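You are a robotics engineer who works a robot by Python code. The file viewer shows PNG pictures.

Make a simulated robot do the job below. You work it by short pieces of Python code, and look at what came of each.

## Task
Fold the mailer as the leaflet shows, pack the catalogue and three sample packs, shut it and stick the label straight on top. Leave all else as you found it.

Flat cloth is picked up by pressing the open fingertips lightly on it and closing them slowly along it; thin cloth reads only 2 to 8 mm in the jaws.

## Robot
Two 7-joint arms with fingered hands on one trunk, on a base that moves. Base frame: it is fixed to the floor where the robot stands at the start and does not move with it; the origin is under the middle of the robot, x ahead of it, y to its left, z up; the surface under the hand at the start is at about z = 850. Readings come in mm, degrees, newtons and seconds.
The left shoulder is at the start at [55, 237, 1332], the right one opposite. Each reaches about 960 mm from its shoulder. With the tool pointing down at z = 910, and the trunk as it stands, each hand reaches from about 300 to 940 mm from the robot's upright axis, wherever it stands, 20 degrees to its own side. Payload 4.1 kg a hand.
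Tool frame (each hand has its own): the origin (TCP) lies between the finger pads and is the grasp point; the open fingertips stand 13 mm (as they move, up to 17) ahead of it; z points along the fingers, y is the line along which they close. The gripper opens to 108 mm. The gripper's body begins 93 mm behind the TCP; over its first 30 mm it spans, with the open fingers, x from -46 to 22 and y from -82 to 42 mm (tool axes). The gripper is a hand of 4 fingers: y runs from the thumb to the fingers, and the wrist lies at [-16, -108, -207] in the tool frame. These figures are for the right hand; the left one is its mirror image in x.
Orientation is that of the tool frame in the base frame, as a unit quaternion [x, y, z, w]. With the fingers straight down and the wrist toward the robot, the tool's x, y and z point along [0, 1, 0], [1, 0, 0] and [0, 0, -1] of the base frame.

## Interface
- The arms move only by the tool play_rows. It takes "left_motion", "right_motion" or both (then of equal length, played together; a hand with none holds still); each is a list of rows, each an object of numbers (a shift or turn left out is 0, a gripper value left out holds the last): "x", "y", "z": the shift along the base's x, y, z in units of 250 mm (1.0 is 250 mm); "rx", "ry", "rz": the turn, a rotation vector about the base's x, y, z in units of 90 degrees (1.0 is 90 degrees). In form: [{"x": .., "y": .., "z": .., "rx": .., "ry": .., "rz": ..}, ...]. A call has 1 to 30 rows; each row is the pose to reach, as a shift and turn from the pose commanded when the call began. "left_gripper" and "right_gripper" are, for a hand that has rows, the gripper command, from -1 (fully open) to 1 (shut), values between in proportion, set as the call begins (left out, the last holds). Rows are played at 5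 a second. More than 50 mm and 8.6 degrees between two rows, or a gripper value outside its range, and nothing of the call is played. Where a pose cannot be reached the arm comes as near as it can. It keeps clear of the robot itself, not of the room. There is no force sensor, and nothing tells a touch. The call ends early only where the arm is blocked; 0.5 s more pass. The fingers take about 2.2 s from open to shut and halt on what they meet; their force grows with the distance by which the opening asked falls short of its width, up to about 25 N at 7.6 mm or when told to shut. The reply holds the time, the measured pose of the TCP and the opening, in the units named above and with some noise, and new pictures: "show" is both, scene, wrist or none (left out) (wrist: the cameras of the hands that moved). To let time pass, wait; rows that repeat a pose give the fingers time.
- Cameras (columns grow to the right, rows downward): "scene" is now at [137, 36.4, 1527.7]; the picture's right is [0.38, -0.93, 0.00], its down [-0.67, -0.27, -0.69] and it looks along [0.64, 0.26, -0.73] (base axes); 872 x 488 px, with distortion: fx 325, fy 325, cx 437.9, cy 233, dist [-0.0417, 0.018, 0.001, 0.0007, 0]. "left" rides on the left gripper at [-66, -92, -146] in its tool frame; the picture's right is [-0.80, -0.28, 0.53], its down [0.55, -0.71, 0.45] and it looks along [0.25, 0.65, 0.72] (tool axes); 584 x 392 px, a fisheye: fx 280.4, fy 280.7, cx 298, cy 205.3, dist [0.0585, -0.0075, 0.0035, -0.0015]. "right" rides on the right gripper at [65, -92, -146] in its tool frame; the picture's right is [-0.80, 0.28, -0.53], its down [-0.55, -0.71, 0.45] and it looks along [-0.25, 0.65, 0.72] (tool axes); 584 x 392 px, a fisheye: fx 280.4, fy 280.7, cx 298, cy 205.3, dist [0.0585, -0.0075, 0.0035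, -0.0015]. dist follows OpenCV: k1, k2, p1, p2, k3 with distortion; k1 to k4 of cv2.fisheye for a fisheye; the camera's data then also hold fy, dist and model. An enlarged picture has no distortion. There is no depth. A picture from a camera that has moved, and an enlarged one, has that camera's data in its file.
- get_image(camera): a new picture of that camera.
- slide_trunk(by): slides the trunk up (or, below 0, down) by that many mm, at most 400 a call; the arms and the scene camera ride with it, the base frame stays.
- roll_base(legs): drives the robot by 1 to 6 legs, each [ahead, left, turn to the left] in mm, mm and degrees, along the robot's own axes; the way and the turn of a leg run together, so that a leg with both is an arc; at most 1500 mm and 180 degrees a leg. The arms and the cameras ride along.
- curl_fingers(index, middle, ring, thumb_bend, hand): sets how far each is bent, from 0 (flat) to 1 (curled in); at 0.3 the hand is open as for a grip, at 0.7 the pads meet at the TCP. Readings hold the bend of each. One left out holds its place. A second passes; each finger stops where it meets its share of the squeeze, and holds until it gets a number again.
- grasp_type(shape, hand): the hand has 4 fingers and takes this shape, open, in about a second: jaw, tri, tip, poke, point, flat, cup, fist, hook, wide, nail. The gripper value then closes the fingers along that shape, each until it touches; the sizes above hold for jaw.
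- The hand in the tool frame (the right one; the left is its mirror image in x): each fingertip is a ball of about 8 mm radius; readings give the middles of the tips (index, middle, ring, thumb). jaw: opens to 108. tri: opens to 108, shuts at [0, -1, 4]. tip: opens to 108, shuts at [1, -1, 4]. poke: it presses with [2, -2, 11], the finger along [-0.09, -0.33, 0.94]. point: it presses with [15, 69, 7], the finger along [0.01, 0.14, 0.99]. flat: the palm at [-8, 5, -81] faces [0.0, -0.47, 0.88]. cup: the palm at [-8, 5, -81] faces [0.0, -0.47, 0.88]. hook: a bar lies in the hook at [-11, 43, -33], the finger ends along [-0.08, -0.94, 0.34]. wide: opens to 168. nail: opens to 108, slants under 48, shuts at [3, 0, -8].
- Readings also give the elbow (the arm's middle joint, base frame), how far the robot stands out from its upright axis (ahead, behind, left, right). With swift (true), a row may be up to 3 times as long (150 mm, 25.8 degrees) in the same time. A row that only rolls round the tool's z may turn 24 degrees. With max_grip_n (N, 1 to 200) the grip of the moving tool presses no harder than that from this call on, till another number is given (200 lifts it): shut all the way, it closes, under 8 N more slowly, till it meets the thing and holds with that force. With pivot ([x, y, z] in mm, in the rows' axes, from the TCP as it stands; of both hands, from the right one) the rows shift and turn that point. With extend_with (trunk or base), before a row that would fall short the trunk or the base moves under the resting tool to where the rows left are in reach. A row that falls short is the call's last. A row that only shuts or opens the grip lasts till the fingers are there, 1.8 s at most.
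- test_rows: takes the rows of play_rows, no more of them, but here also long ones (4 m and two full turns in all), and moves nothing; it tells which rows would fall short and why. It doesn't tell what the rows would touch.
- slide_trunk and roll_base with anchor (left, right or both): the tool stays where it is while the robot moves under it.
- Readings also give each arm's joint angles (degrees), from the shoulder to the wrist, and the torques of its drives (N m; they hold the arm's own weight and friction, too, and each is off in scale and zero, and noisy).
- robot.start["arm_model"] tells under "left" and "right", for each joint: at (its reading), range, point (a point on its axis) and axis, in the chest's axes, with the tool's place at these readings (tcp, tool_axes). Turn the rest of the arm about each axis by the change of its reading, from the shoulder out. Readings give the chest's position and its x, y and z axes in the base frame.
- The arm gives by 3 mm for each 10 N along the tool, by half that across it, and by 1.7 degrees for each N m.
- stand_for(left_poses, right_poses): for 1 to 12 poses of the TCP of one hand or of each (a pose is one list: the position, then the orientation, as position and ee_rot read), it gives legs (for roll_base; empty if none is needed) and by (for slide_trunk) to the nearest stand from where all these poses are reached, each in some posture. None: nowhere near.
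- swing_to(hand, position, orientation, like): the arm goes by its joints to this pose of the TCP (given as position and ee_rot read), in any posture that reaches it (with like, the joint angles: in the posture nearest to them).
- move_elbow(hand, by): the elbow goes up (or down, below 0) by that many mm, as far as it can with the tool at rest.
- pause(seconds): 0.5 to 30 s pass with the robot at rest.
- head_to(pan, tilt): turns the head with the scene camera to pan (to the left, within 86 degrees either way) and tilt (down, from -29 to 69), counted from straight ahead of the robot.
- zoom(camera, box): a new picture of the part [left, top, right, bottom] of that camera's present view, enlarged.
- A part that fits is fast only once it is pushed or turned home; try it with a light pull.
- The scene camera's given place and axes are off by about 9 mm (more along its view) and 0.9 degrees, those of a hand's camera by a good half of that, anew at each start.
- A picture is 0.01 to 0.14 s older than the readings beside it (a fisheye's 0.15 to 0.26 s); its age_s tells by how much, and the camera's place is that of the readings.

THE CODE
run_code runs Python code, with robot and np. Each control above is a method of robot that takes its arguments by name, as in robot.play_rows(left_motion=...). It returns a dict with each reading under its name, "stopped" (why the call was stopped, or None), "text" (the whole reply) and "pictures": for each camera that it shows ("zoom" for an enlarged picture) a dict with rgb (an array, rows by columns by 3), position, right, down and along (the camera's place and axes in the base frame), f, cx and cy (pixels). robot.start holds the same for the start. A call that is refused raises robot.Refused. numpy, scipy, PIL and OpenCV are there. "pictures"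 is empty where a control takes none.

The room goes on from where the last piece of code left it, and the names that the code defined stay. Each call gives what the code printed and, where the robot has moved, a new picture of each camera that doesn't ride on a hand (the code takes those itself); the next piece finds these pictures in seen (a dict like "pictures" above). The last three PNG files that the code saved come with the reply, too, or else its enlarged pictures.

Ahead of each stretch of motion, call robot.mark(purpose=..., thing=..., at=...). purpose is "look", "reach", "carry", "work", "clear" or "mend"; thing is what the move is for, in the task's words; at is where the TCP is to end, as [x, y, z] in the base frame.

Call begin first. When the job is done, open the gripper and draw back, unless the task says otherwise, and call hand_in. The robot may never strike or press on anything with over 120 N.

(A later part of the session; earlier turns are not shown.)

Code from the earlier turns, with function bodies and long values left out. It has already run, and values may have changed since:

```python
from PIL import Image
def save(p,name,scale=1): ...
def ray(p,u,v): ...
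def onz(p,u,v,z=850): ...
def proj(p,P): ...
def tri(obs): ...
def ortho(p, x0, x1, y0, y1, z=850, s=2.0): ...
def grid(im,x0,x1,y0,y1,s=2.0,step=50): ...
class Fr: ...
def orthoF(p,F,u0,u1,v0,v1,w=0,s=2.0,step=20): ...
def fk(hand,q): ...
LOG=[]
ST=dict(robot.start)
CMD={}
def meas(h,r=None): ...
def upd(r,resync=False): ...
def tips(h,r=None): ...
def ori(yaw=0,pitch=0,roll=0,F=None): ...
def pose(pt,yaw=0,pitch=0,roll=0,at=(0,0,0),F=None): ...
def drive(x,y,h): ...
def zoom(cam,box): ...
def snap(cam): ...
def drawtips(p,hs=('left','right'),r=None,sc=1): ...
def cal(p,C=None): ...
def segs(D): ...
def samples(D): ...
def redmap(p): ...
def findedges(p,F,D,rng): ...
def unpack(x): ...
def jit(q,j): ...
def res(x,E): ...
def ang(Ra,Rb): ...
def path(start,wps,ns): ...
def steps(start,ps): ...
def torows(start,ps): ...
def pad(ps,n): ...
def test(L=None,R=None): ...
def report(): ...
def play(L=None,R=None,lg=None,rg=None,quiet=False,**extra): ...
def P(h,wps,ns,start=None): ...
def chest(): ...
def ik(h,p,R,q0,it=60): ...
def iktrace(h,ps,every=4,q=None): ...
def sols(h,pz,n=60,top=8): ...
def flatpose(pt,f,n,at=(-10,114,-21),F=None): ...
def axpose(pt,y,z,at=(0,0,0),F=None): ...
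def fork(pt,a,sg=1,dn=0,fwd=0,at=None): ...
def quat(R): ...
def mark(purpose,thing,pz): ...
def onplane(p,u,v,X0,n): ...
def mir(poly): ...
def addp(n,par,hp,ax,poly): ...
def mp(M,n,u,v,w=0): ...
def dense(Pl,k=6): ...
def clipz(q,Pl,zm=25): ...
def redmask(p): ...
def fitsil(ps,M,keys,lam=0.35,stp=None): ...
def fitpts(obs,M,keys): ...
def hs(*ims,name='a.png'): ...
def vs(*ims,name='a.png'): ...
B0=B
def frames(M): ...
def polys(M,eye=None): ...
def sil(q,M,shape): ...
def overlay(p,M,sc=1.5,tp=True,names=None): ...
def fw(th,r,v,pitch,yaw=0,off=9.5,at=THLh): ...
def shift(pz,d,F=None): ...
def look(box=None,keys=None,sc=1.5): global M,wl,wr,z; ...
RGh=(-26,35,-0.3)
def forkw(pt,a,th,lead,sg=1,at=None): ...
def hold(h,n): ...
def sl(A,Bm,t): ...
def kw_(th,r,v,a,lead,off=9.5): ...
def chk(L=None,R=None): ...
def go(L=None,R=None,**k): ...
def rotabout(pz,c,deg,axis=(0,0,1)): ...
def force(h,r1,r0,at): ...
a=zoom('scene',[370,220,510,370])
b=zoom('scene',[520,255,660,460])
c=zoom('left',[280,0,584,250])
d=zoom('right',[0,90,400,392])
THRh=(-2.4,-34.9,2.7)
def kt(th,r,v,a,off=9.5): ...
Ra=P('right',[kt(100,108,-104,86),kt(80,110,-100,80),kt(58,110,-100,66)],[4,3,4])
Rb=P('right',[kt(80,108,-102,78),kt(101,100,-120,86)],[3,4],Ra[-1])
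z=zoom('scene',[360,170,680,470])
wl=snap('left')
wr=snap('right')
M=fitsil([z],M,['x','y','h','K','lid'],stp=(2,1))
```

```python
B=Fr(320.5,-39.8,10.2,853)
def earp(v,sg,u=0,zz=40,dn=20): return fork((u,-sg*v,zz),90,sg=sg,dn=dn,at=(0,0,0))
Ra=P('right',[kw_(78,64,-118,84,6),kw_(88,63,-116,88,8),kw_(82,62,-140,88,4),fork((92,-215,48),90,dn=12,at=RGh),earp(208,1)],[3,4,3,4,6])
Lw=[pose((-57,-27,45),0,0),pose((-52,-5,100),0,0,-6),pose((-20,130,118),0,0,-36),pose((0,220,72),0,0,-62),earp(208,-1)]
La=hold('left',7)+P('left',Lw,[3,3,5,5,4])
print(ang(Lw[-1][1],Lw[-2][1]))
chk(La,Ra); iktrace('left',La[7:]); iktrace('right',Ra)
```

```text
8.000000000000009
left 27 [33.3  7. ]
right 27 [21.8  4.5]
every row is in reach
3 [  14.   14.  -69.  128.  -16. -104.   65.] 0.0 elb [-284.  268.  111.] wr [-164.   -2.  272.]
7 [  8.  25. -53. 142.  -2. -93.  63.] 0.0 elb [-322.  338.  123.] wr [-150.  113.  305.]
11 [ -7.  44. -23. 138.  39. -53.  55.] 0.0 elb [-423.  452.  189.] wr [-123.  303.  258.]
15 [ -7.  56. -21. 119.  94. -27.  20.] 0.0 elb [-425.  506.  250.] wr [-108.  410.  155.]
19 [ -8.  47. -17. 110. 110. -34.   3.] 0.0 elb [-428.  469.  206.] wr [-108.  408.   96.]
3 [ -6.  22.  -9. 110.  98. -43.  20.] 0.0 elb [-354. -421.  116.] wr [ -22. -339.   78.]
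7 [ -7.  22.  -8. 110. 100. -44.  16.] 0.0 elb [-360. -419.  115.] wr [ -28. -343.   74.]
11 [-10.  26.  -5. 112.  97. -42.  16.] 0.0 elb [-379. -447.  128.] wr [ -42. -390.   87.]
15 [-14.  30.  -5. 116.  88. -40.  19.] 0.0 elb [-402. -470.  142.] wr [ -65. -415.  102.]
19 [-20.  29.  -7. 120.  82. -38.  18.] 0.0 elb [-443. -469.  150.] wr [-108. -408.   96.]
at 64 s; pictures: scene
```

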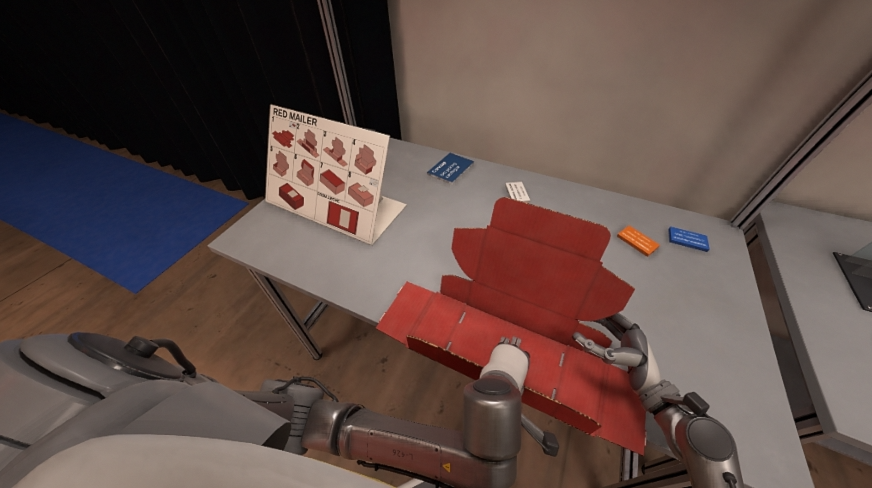

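```python
mark('reach','mailer ears',Ra[-1])
r=play(La,Ra)
for h in('left','right'): r=upd(robot.grasp_type(shape='wide',hand=h)); print(r['stopped'])
report(); print(ST['left_fingertips'],ST['right_fingertips'])
z=zoom('scene',[360,170,680,470]); wl=snap('left'); wr=snap('right')
M.update(K=86)
M=fitsil([z],M,['x','y','h','K','lid'],stp=(2,1))
Image.fromarray(overlay(z,M)).save('a.png'); hs(overlay(wl,M),overlay(wr,M),name='b.png')
```

```text
t 70.5
left tcpB [  0.4 206.   40.6] errB [ 0.4 -2.   0.6] ang 0.4 w 104.0 q [-9.5, 42.6, -12.5, 111.4, 103.0, -38.1, 7.7] elbB [-437.  449.  185.]
   tipsB [[61.0, 199.3, 47.4], [61.6, 206.1, 29.8], [62.5, 215.8, 14.3], [-61.1, 206.3, 33.8]] bend [0.31, 0.3, 0.3, 0.31]
right tcpB [ 1.000e-01 -2.076e+02  4.150e+01] errB [0.1 0.4 1.5] ang 0.2 w 54.2 q [-20.4, 29.7, -6.3, 120.9, 83.3, -38.8, 17.5] elbB [-444. -466.  153.]
   tipsB [[35.4, -200.1, 48.6], [35.6, -207.8, 30.6], [34.9, -216.1, 16.4], [-34.6, -205.8, 37.4]] bend [0.5, 0.5, 0.5, 0.49]
None
None
left tcpB [  0.5 205.9  40.6] errB [ 0.5 -2.1  0.6] ang 0.3 w 167.2 q [-9.5, 42.6, -12.5, 111.4, 103.0, -38.0, 7.7] elbB [-437.  449.  185.]
   tipsB [[91.2, 221.0, 55.5], [91.2, 226.6, 37.3], [92.9, 237.5, 21.3], [-89.6, 224.4, 37.3]] bend [0.12, 0.14, 0.1, 0.0]
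right tcpB [ 2.000e-01 -2.077e+02  4.190e+01] errB [0.2 0.3 1.9] ang 0.2 w 156.6 q [-20.4, 29.7, -6.3, 120.9, 83.3, -38.8, 17.6] elbB [-444. -466.  153.]
   tipsB [[89.7, -222.3, 57.3], [88.3, -226.5, 37.7], [89.4, -235.7, 23.0], [-88.8, -225.8, 38.0]] bend [0.13, 0.16, 0.13, 0.0]
[[-9.1, 90.7, -19.6], [9.9, 90.7, -18.6], [28.6, 92.5, -23.3], [9.8, -90.1, -16.0]] [[9.5, 89.4, -19.2], [-10.3, 88.0, -16.5], [-27.3, 89.1, -20.1], [-9.9, -89.1, -15.4]]
{'x': 321.5, 'y': -39.5, 'h': 10.1, 'K': 86.8, 'lid': 1.8} 0.0572
at 72 s; pictures: scene, a.png, b.png
```

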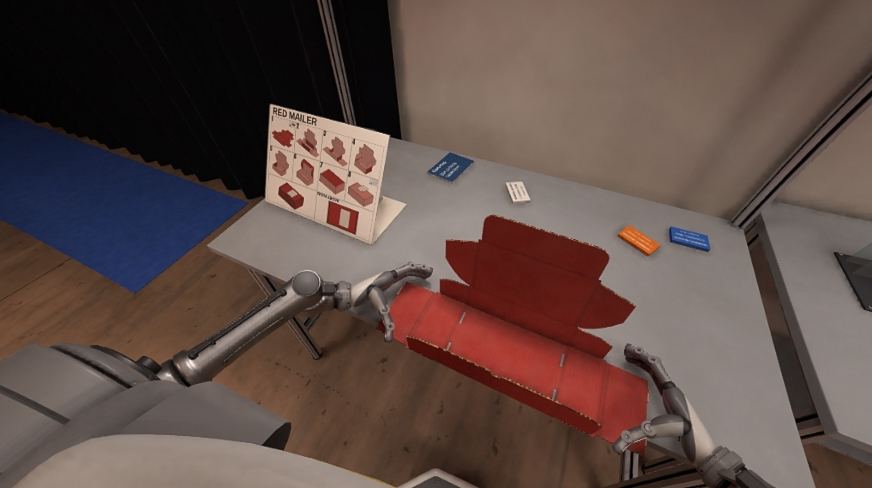

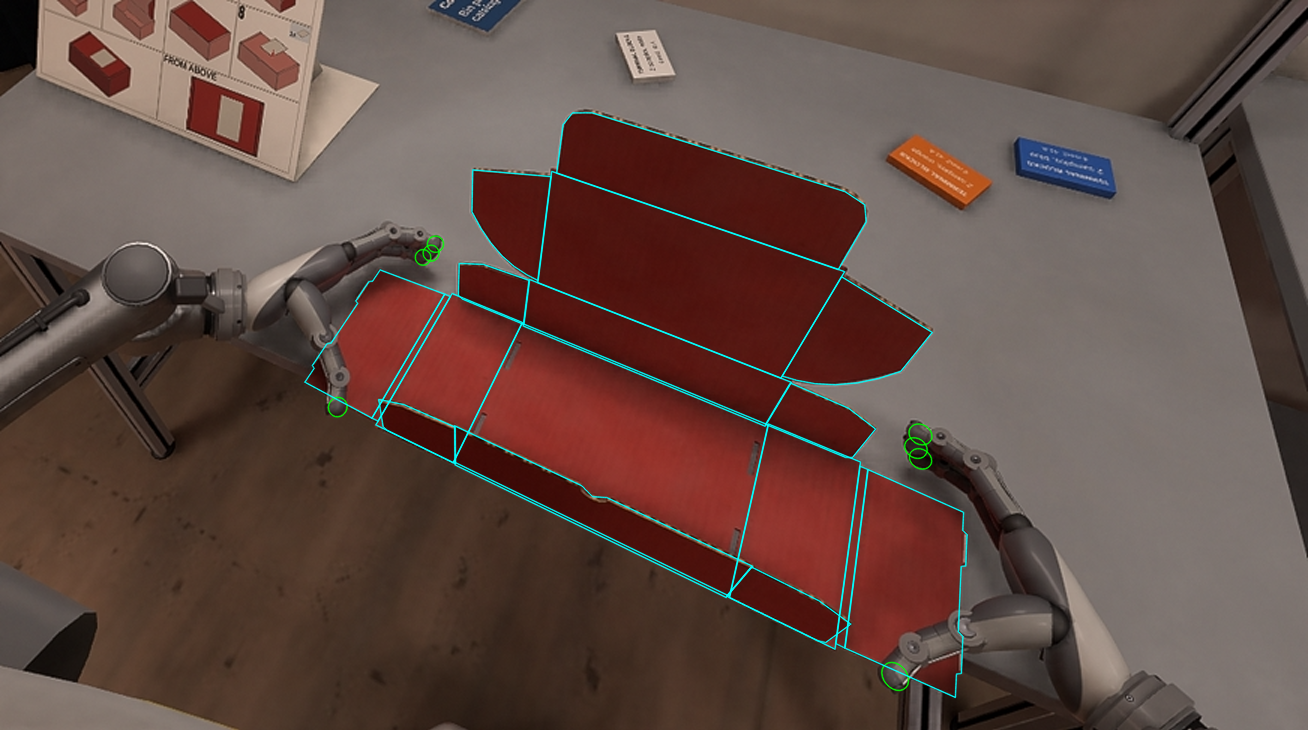

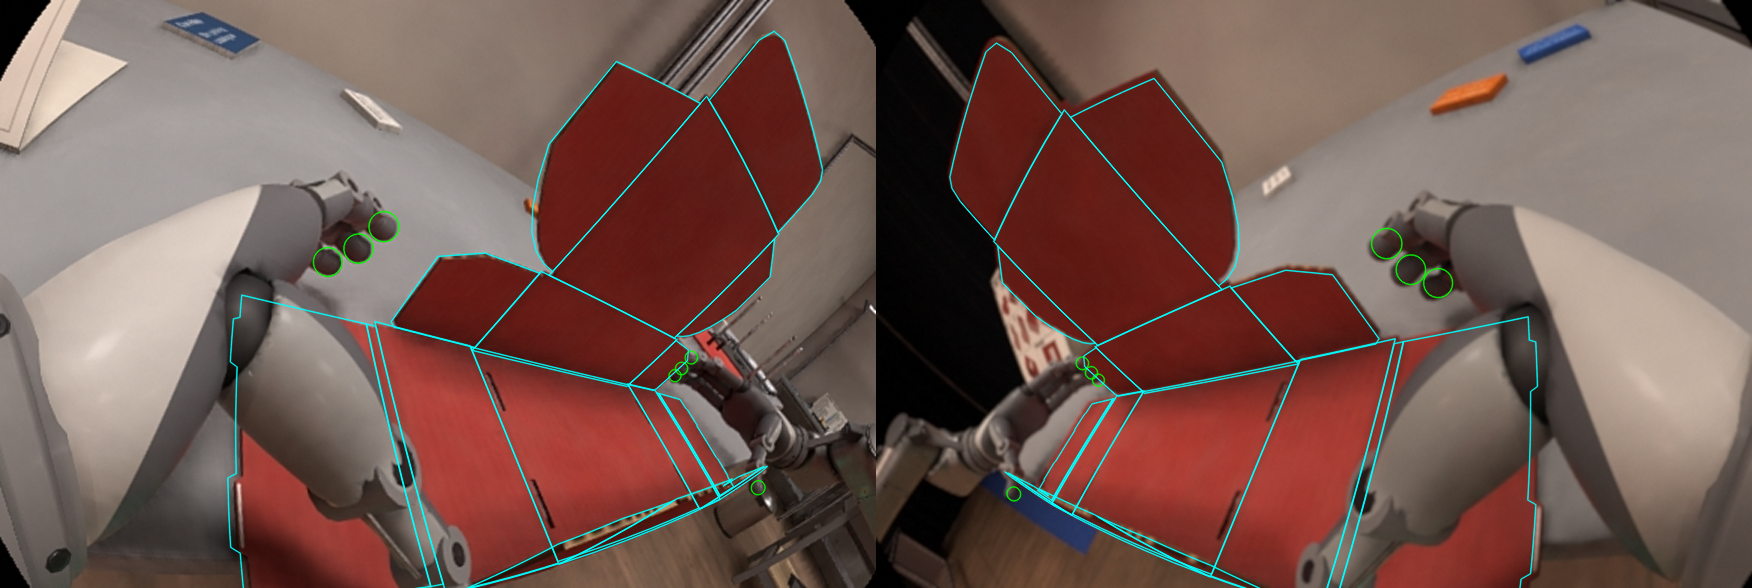

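```python
B=Fr(321.2,-39.7,10.1,853)
CMD['left']=meas('left'); CMD['right']=meas('right')
La=P('left',[earp(163,-1,1.5,39)],[6]); Ra=P('right',[earp(163,1,2,39)],[6])
mark('reach','mailer ears',Ra[-1])
r=go(La,Ra)
z=zoom('scene',[360,200,680,470]); a=zoom('left',[200,100,420,392]); b=zoom('right',[180,100,400,392])
Image.fromarray(overlay(z,M)).save('a.png'); hs(overlay(a,M,1.4),overlay(b,M,1.4),name='b.png')
```

```text
left 6 [9.1 0.1]
right 6 [9.5 0.1]
every row is in reach
t 74.2
left tcpB [  2.6 166.6  39. ] errB [1.1 3.6 0. ] ang 0.8 w 167.9 q [-8.1, 41.2, -17.8, 114.0, 95.6, -34.2, 13.3] elbB [-430.  442.  179.]
   tipsB [[93.5, 180.8, 53.8], [93.5, 186.4, 35.6], [95.3, 197.2, 19.7], [-88.8, 187.9, 35.5]] bend [0.12, 0.14, 0.1, 0.0]
right tcpB [   2.4 -165.1   38.1] errB [ 0.4 -2.1 -0.9] ang 0.7 w 168.3 q [-18.9, 25.6, -11.1, 121.8, 73.6, -37.9, 22.7] elbB [-439. -442.  138.]
   tipsB [[93.3, -179.1, 51.9], [94.6, -184.9, 34.9], [94.3, -195.0, 20.3], [-87.9, -186.5, 34.2]] bend [0.12, 0.14, 0.1, 0.0]
at 74 s; pictures: scene, a.png, b.png
```

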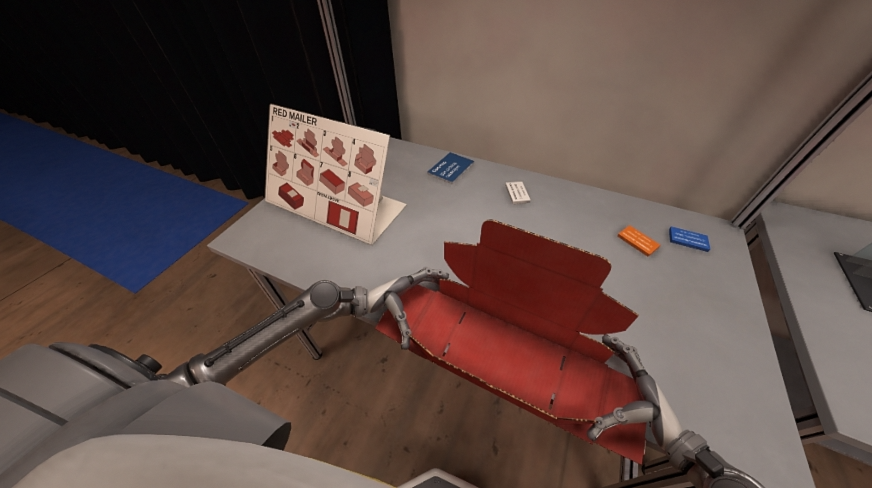

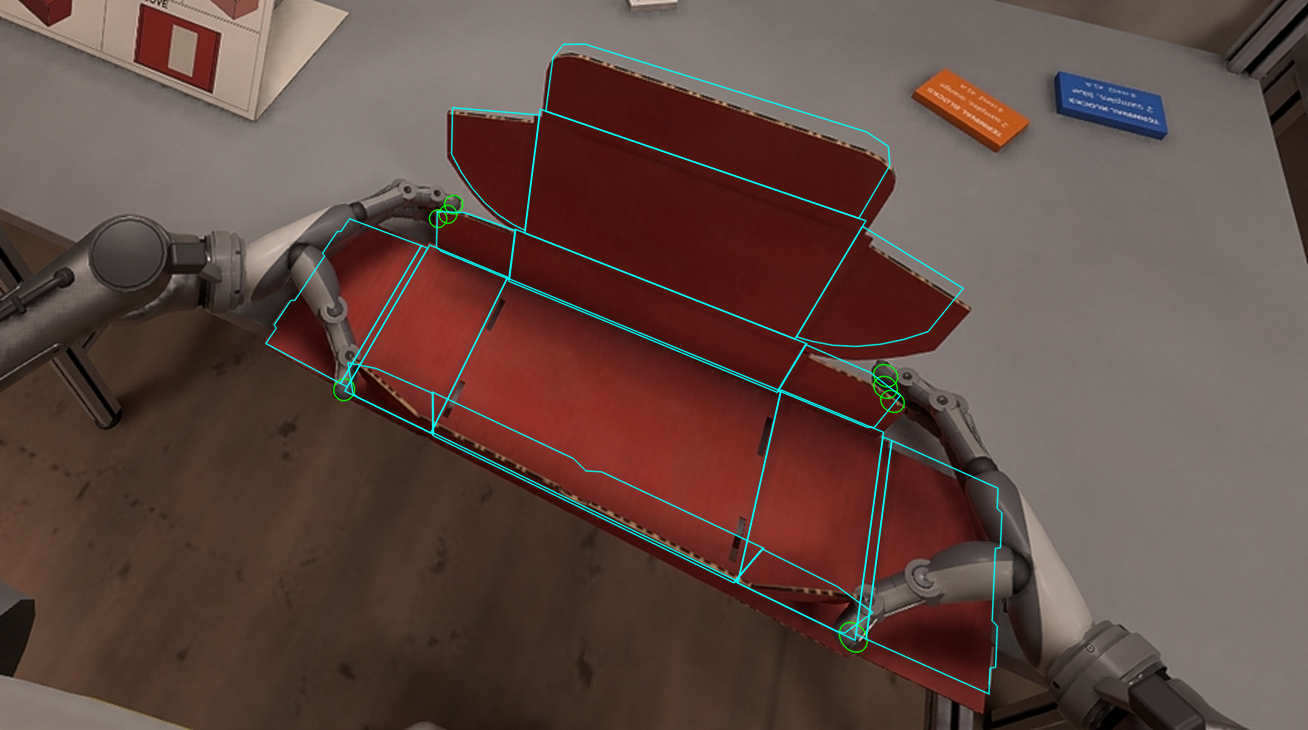

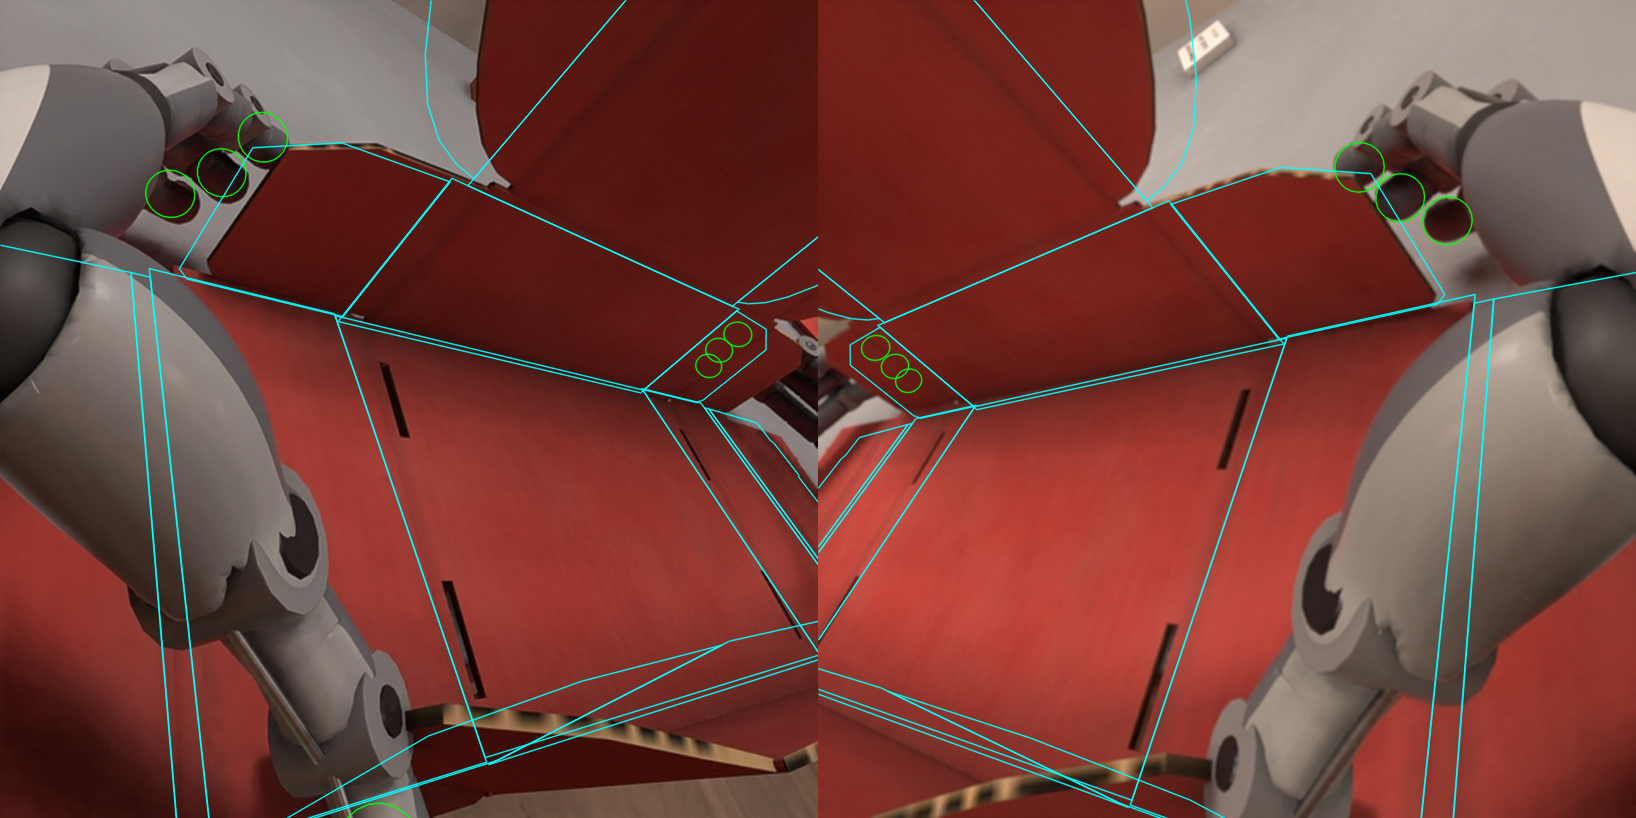

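```python
obs=[(a,1.4,'base',(55,112.5,0),(384,362)),(a,1.4,'base',(25,112.5,0),(404,437)),(a,1.4,'base',(-25,112.5,0),(447,582)),(a,1.4,'base',(-55,112.5,0),(480,697)),
(b,1.4,'base',(55,-112.5,0),(1247-818,390)),(b,1.4,'base',(25,-112.5,0),(1222-818,469)),(b,1.4,'base',(-25,-112.5,0),(1172-818,625)),(b,1.4,'base',(-55,-112.5,0),(1134-818,748)),
(a,1.4,'eFL',(-148,164,-1.5),(447,712)),(a,1.4,'eFL',(-151,117,-1.5),(778,765)),(b,1.4,'eFR',(-148,-164,-1.5),(1165-818,762)),
(z,1.5,'F',(-153,-117.5,-1.5),(752,583)),(z,1.5,'F',(-153,117.5,-1.5),(420,415)),(z,1.5,'eFR',(-148,-164,-1.5),(828,593)),(z,1.5,'eFL',(-148,164,-1.5),(373,375)),
(z,1.5,'K',(152.5,-117,0),(810,357)),(z,1.5,'fR',(272,-177,0),(969,310)),(z,1.5,'fL',(272,177,0),(448,114)),(a,1.4,'eKL',(148,164,0),(378,147)),(b,1.4,'eKR',(148,-164,0),(1262-818,175))]
M=fitpts(obs,M,['x','y','h','F','eFL','eFR','K','lid','eKL','eKR'])
print(B.inv([M['x'],M['y'],853]))
for n,u,v in[('eFL',-135,189.3),('eFL',-83,189.3),('eFR',-135,-189.3),('eFR',-83,-189.3),('eKL',135,189.3),('eKR',135,-189.3)]: print(n,u,v,B.inv(mp(M,n,u,v,-1.5)).round(0))
print(force('left',LOG[-1][1],LOG[-2][1],(10,-90,-16))[0],force('right',LOG[-1][1],LOG[-2][1],(-10,-90,-16))[0])
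c=zoom('scene',[385,300,435,360]); d=zoom('scene',[570,395,650,450])
Image.fromarray(overlay(z,M)).save('a.png'); vs(overlay(c,M,1.2),overlay(d,M,1.2),name='b.png')
```

```text
{'x': 313.5, 'y': -42.4, 'h': 9.4, 'F': 83.4, 'eFL': 14.3, 'eFR': 19.6, 'K': 86.8, 'lid': 3.7, 'eKL': 3.6, 'eKR': -0.2} [ -4.6   5.   -3.    1.9  -0.7   0.3   0.8  -2.1   2.9   5.2   2.5   2.3
   1.1   0.2  -0.   -2.2  31.7  -3.4  -2.2  -9.5 -32.3  -2.2   4.1  -4.2
   2.1  -2.9   4.2  -3.8   2.5  -2.4  -2.8  -1.4  -2.6  -1.5   0.9   2.4
  -7.    4.8   4.8   2.9]
[-8.03470151 -1.31871144  0.        ]
eFL -135 189.3 [-71. 187.  59.]
eFL -83 189.3 [-65. 186.   7.]
eFR -135 -189.3 [ -70. -186.   59.]
eFR -83 -189.3 [ -64. -186.    8.]
eKL 135 189.3 [ 70. 187.  57.]
eKR 135 -189.3 [  70. -192.   57.]
[-0.3  7.5  2.7] [ -1.9 -10.4   3.6]
at 74 s; pictures: a.png, b.png
```

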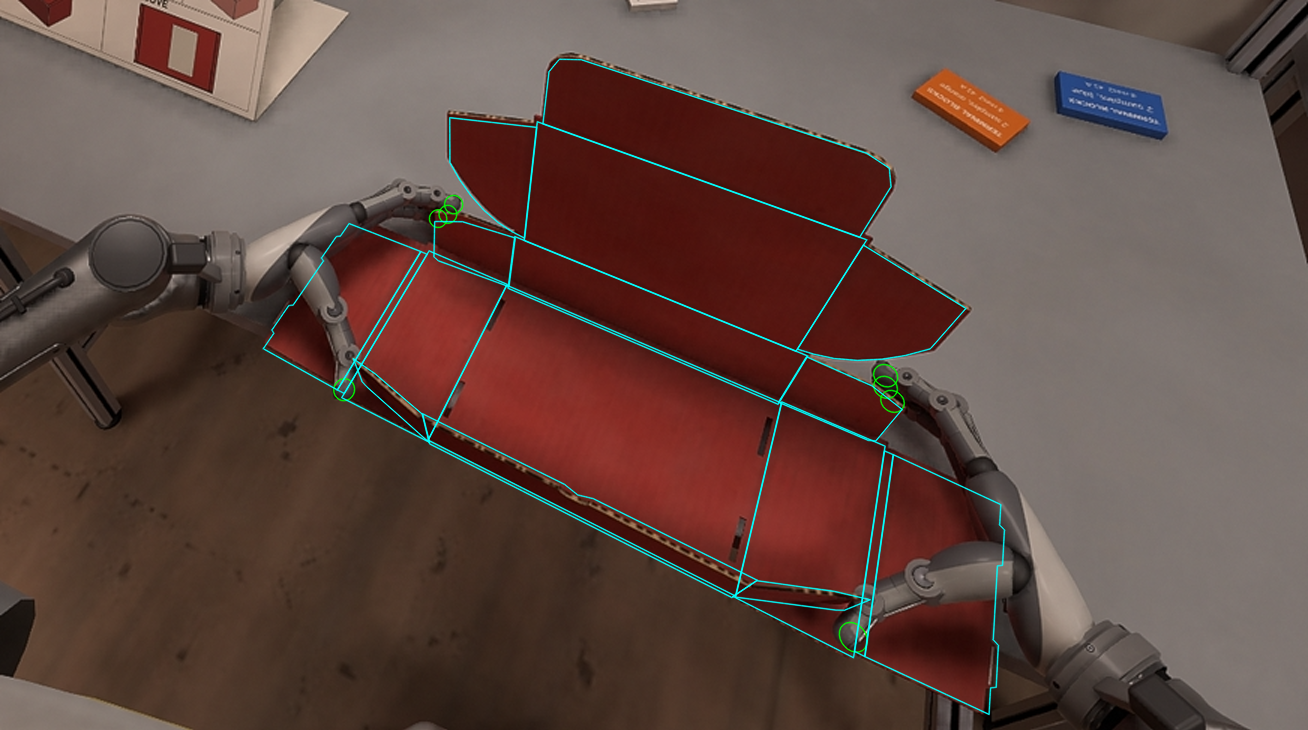

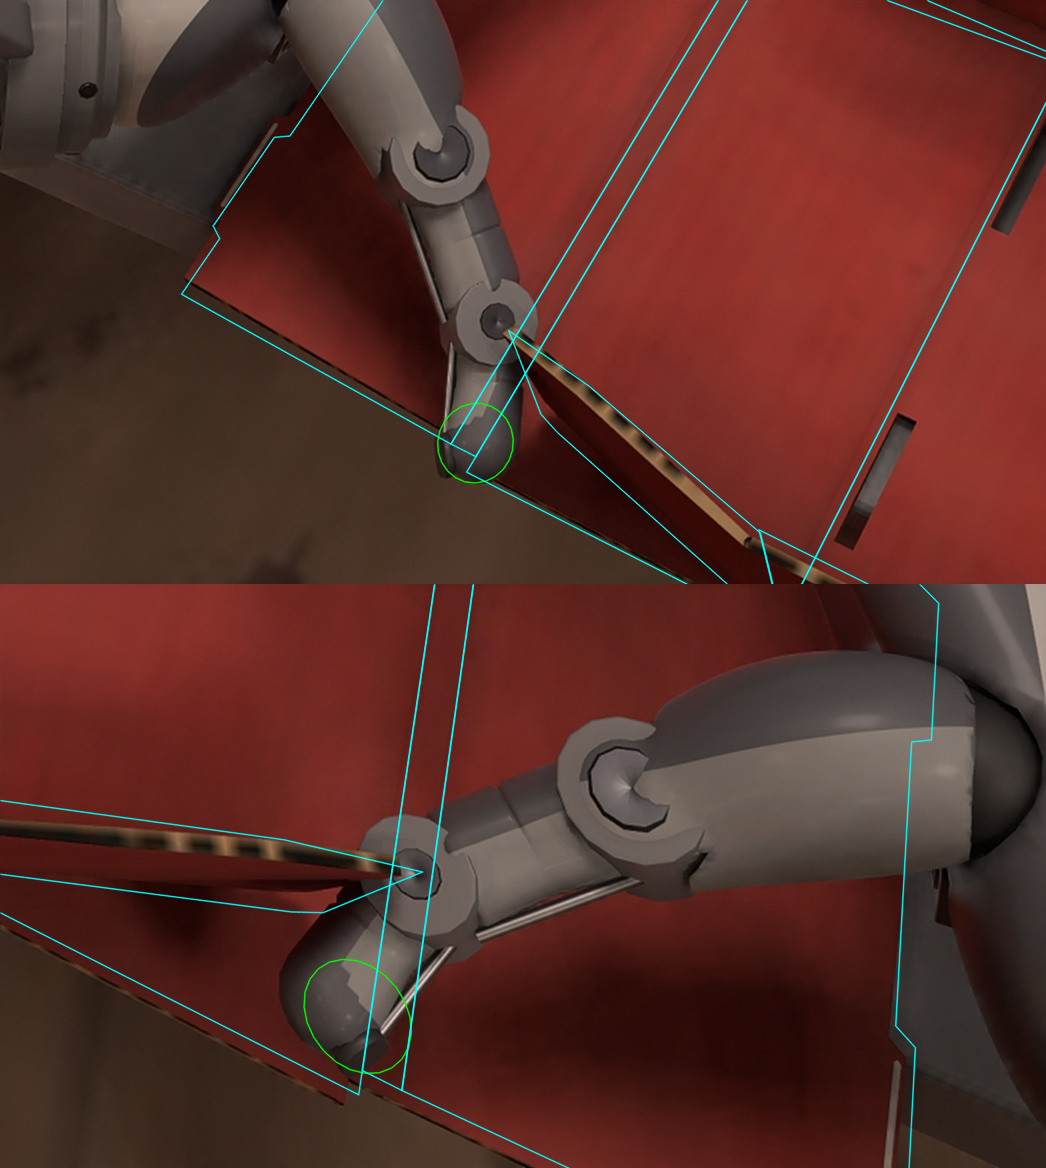

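```python
La=P('left',[earp(171,-1,1.5,39),earp(168,-1,1.5,39),earp(156,-1,1.5,39),earp(138,-1,1.5,39)],[2,3,4,4])
Ra=P('right',[earp(171,1,2,39),earp(168,1,2,39),earp(156,1,2,39),earp(138,1,2,39)],[2,3,4,4])
mark('work','mailer ears',Ra[-1])
r=go(La,Ra,lg=0.286,rg=0.286)
z=zoom('scene',[360,200,680,470]); wl=snap('left'); wr=snap('right')
M.update(F=88,eFL=70,eFR=70,eKL=70,eKR=70)
M=fitsil([z],M,['x','y','h','K'],stp=(2,1))
Image.fromarray(overlay(z,M)).save('a.png'); hs(overlay(wl,M),overlay(wr,M),name='b.png')
```

```text
left 13 [5.5 0. ]
right 13 [5.5 0. ]
every row is in reach
t 77.5
left tcpB [  2.8 139.7  37.3] errB [ 1.3  1.7 -1.7] ang 0.2 w 90.0 q [-7.8, 39.7, -21.6, 115.8, 89.3, -30.3, 17.6] elbB [-430.  434.  170.]
   tipsB [[49.6, 131.9, 43.2], [51.3, 139.1, 27.2], [49.8, 149.4, 12.2], [-48.8, 137.7, 30.4]] bend [0.41, 0.4, 0.41, 0.34]
right tcpB [   2.9 -140.2   35.8] errB [ 0.9 -2.2 -3.2] ang 0.3 w 89.0 q [-18.8, 22.2, -13.5, 122.3, 67.1, -37.5, 25.6] elbB [-440. -420.  128.]
   tipsB [[50.3, -133.0, 41.2], [51.0, -140.0, 24.7], [60.5, -148.7, 9.8], [-56.1, -140.2, 28.7]] bend [0.4, 0.4, 0.34, 0.37]
{'x': 298.2, 'y': -48.6, 'h': 8.7, 'K': 98.6} 0.0889
at 78 s; pictures: scene, a.png, b.png
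```

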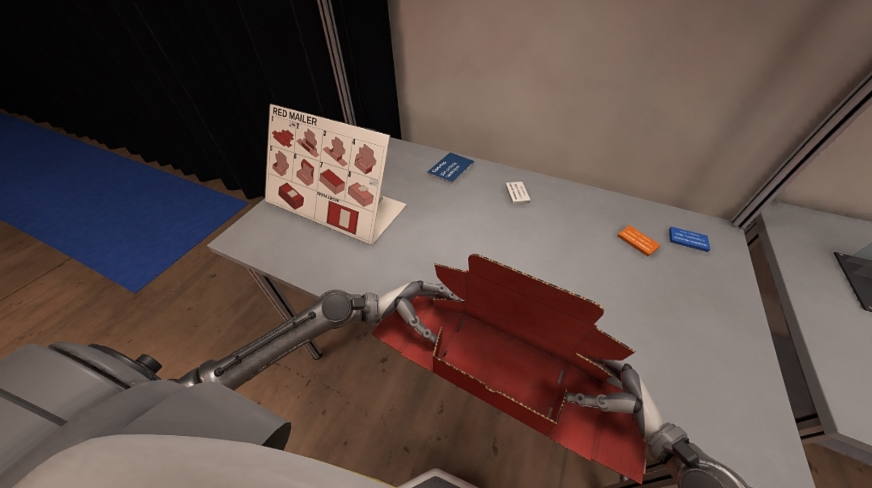

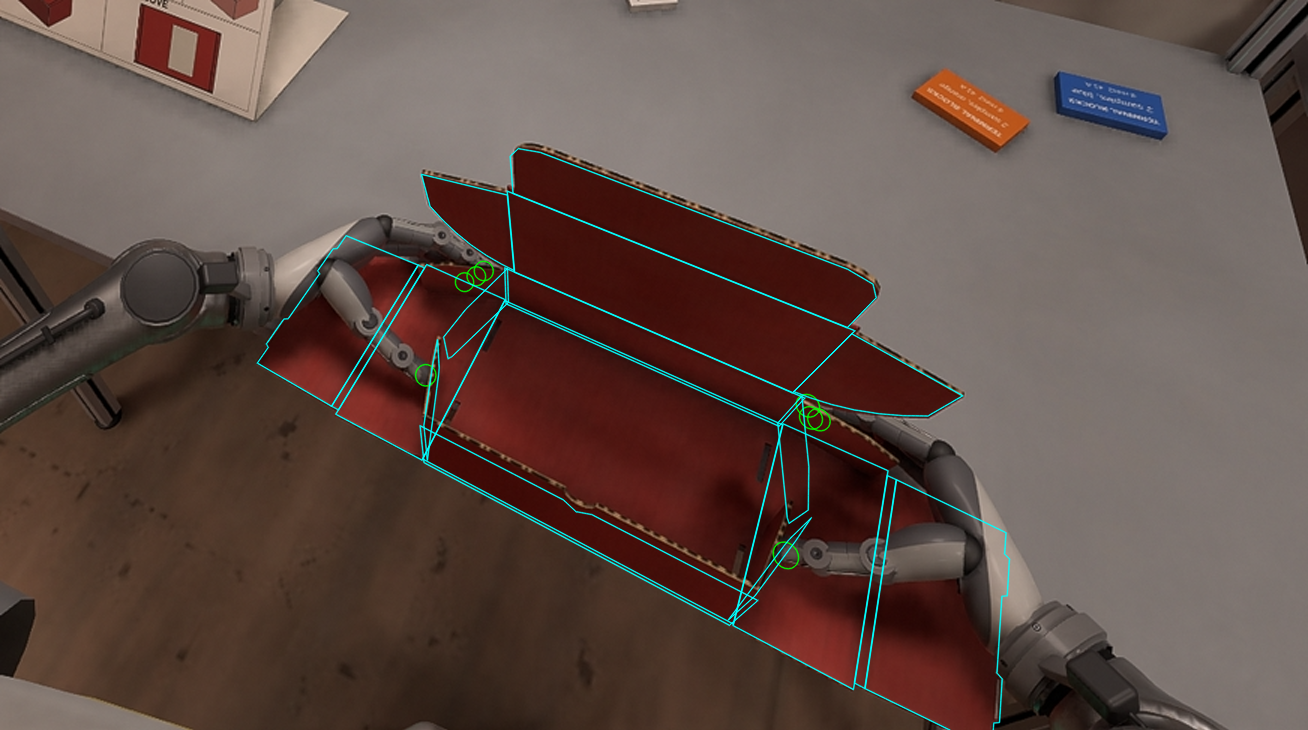

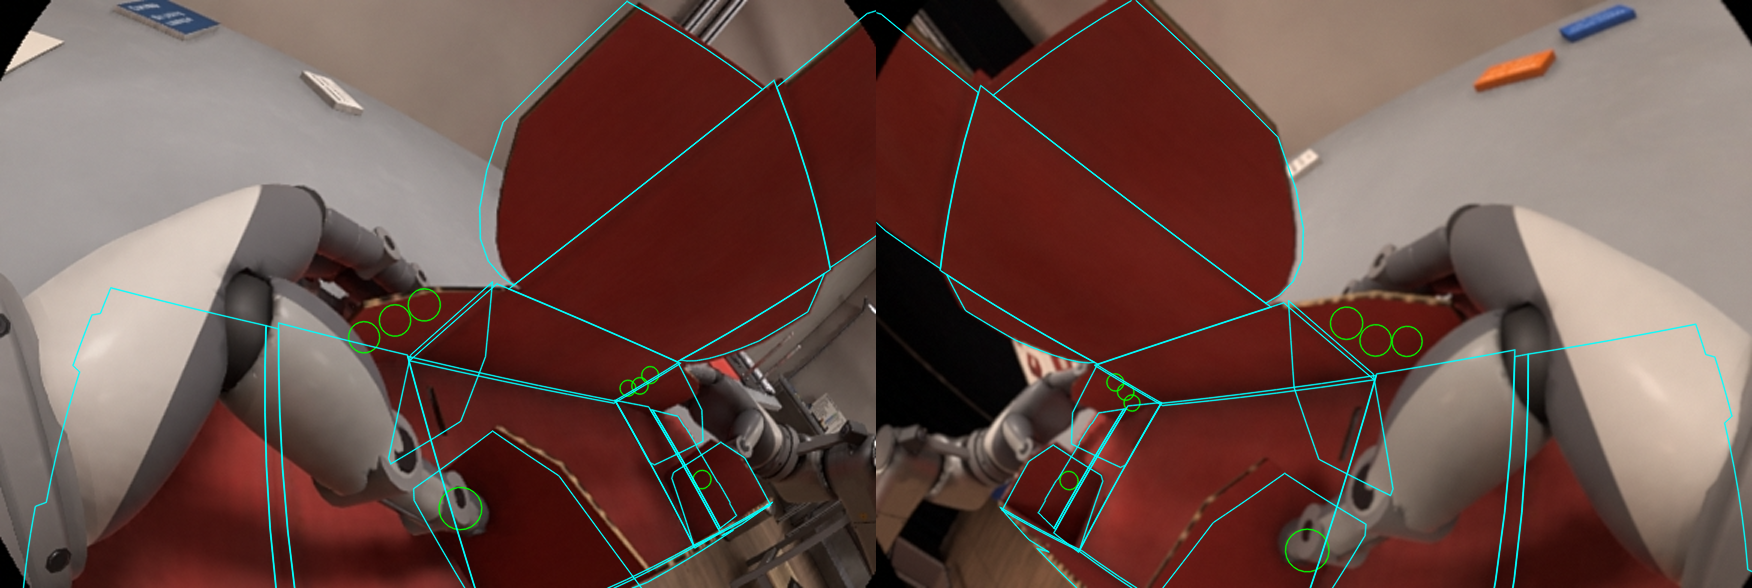

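```python
a=zoom('left',[170,120,420,392]); b=zoom('right',[170,120,420,392]); c=zoom('scene',[385,260,490,375]); d=zoom('scene',[545,335,655,445])
hs(drawtips(cal(a),sc=1.4),drawtips(cal(b),sc=1.4),name='a.png'); vs(drawtips(cal(c),sc=1.4),drawtips(cal(d),sc=1.4),name='b.png')
print(force('left',LOG[-1][1],LOG[-3][1],(0,0,0))[0],force('right',LOG[-1][1],LOG[-3][1],(0,0,0))[0])
```

```text
[-3.6  6.7  3.4] [ -6.5 -11.4   3.8]
at 79 s; pictures: a.png, b.png
```

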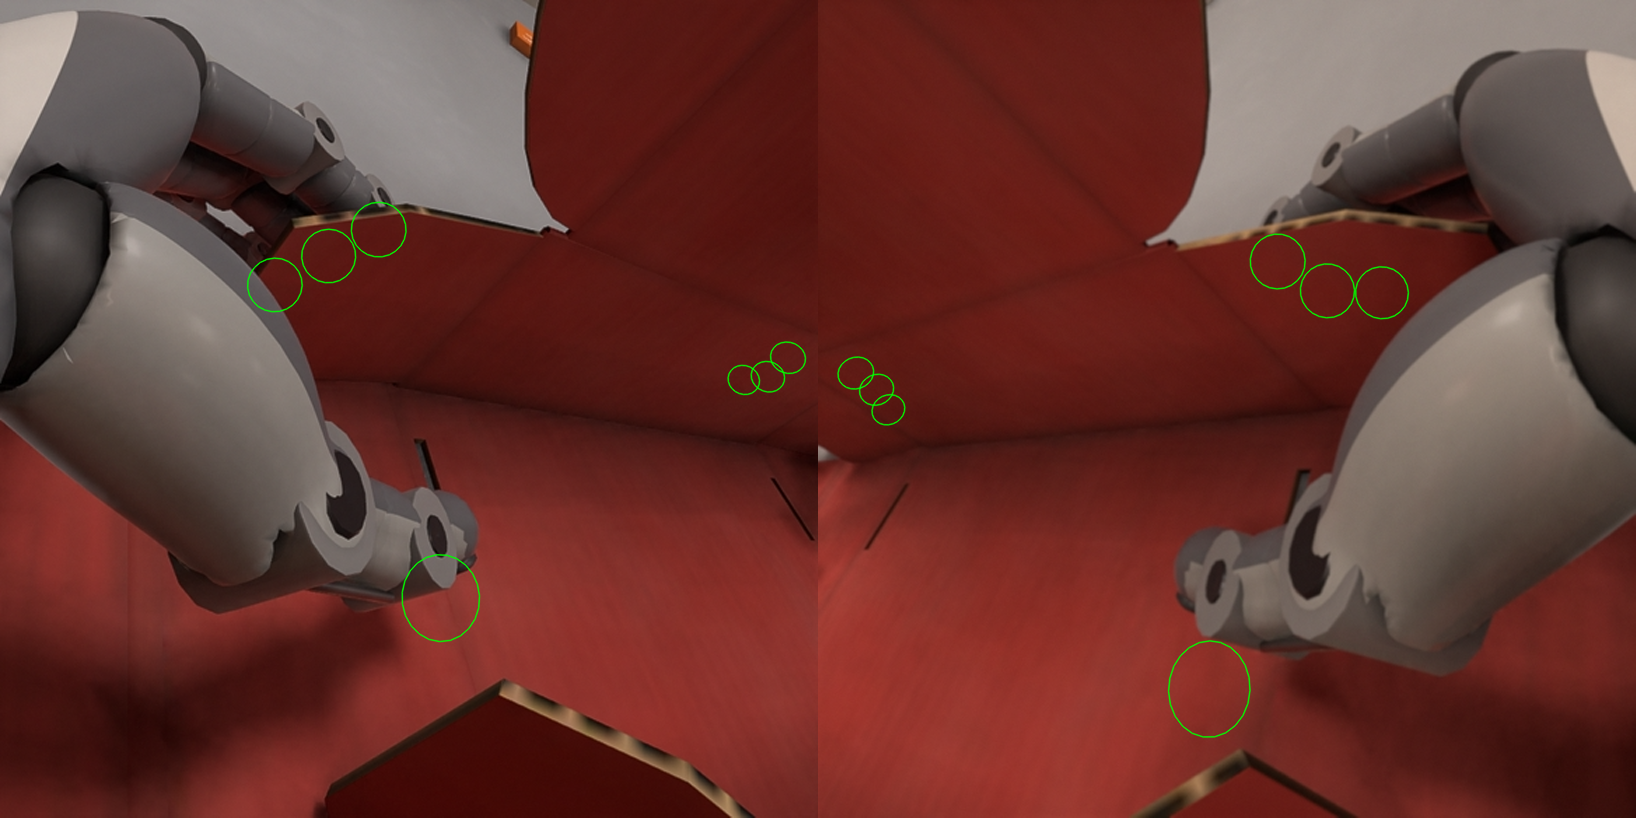

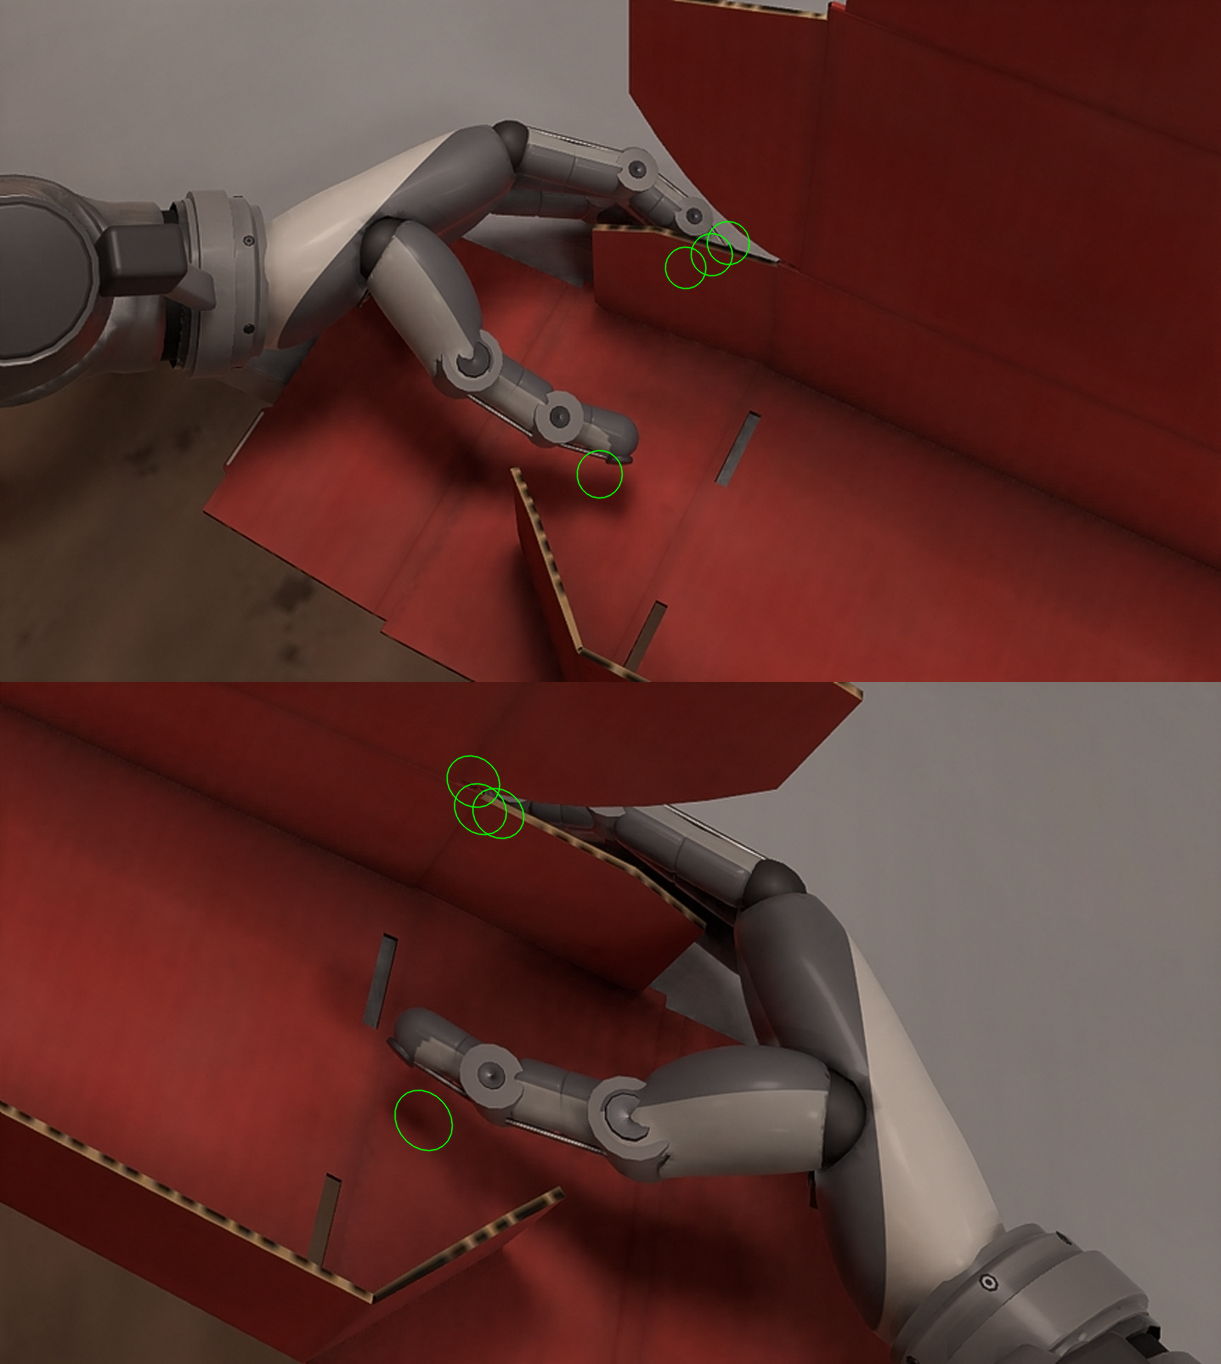

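```python
r=robot.get_image(camera='scene'); print(r.keys())
if 'left_position' not in r: r=robot.pause(seconds=0.5)
upd(r); report()
z=zoom('scene',[350,215,680,488]); wl=snap('left'); wr=snap('right')
M.update(x=285,y=-52,F=90,K=92,eFL=50,eFR=50,eKL=15,eKR=5)
M=fitsil([z],M,['x','y','h','K','F','ry'],stp=(3,1))
print(B.inv([M['x'],M['y'],853]),B0.inv([M['x'],M['y'],853]))
Image.fromarray(overlay(z,M)).save('a.png'); hs(overlay(wl,M),overlay(wr,M),name='b.png')
```

```text
dict_keys(['stopped', 'text', 'taken', 'pictures'])
left tcpB [  2.9 138.1  36.9] errB [ 1.4  0.1 -2.1] ang 0.0 w 59.3 q [-7.8, 39.7, -21.7, 115.8, 89.2, -30.4, 17.7] elbB [-430.  431.  170.]
   tipsB [[40.1, 131.6, 43.7], [41.3, 137.8, 26.3], [41.8, 147.7, 11.6], [-35.3, 136.6, 32.0]] bend [0.48, 0.48, 0.47, 0.48]
right tcpB [   3.8 -138.6   37.8] errB [ 1.8 -0.6 -1.2] ang 0.3 w 58.6 q [-18.8, 21.9, -13.6, 122.3, 66.7, -37.5, 25.8] elbB [-440. -418.  126.]
   tipsB [[41.9, -132.0, 44.4], [41.1, -137.9, 27.1], [41.4, -147.9, 12.1], [-34.0, -137.6, 33.3]] bend [0.48, 0.48, 0.48, 0.49]
{'x': 276.5, 'y': -57.8, 'h': 9.1, 'K': 88.6, 'F': 96.3, 'ry': 2.6} 0.0529
[-47.19952766  -9.97695593   0.        ] [-1.29980111e+02 -5.07978169e+00 -2.37398526e-02]
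at 80 s; pictures: scene, a.png, b.png
```

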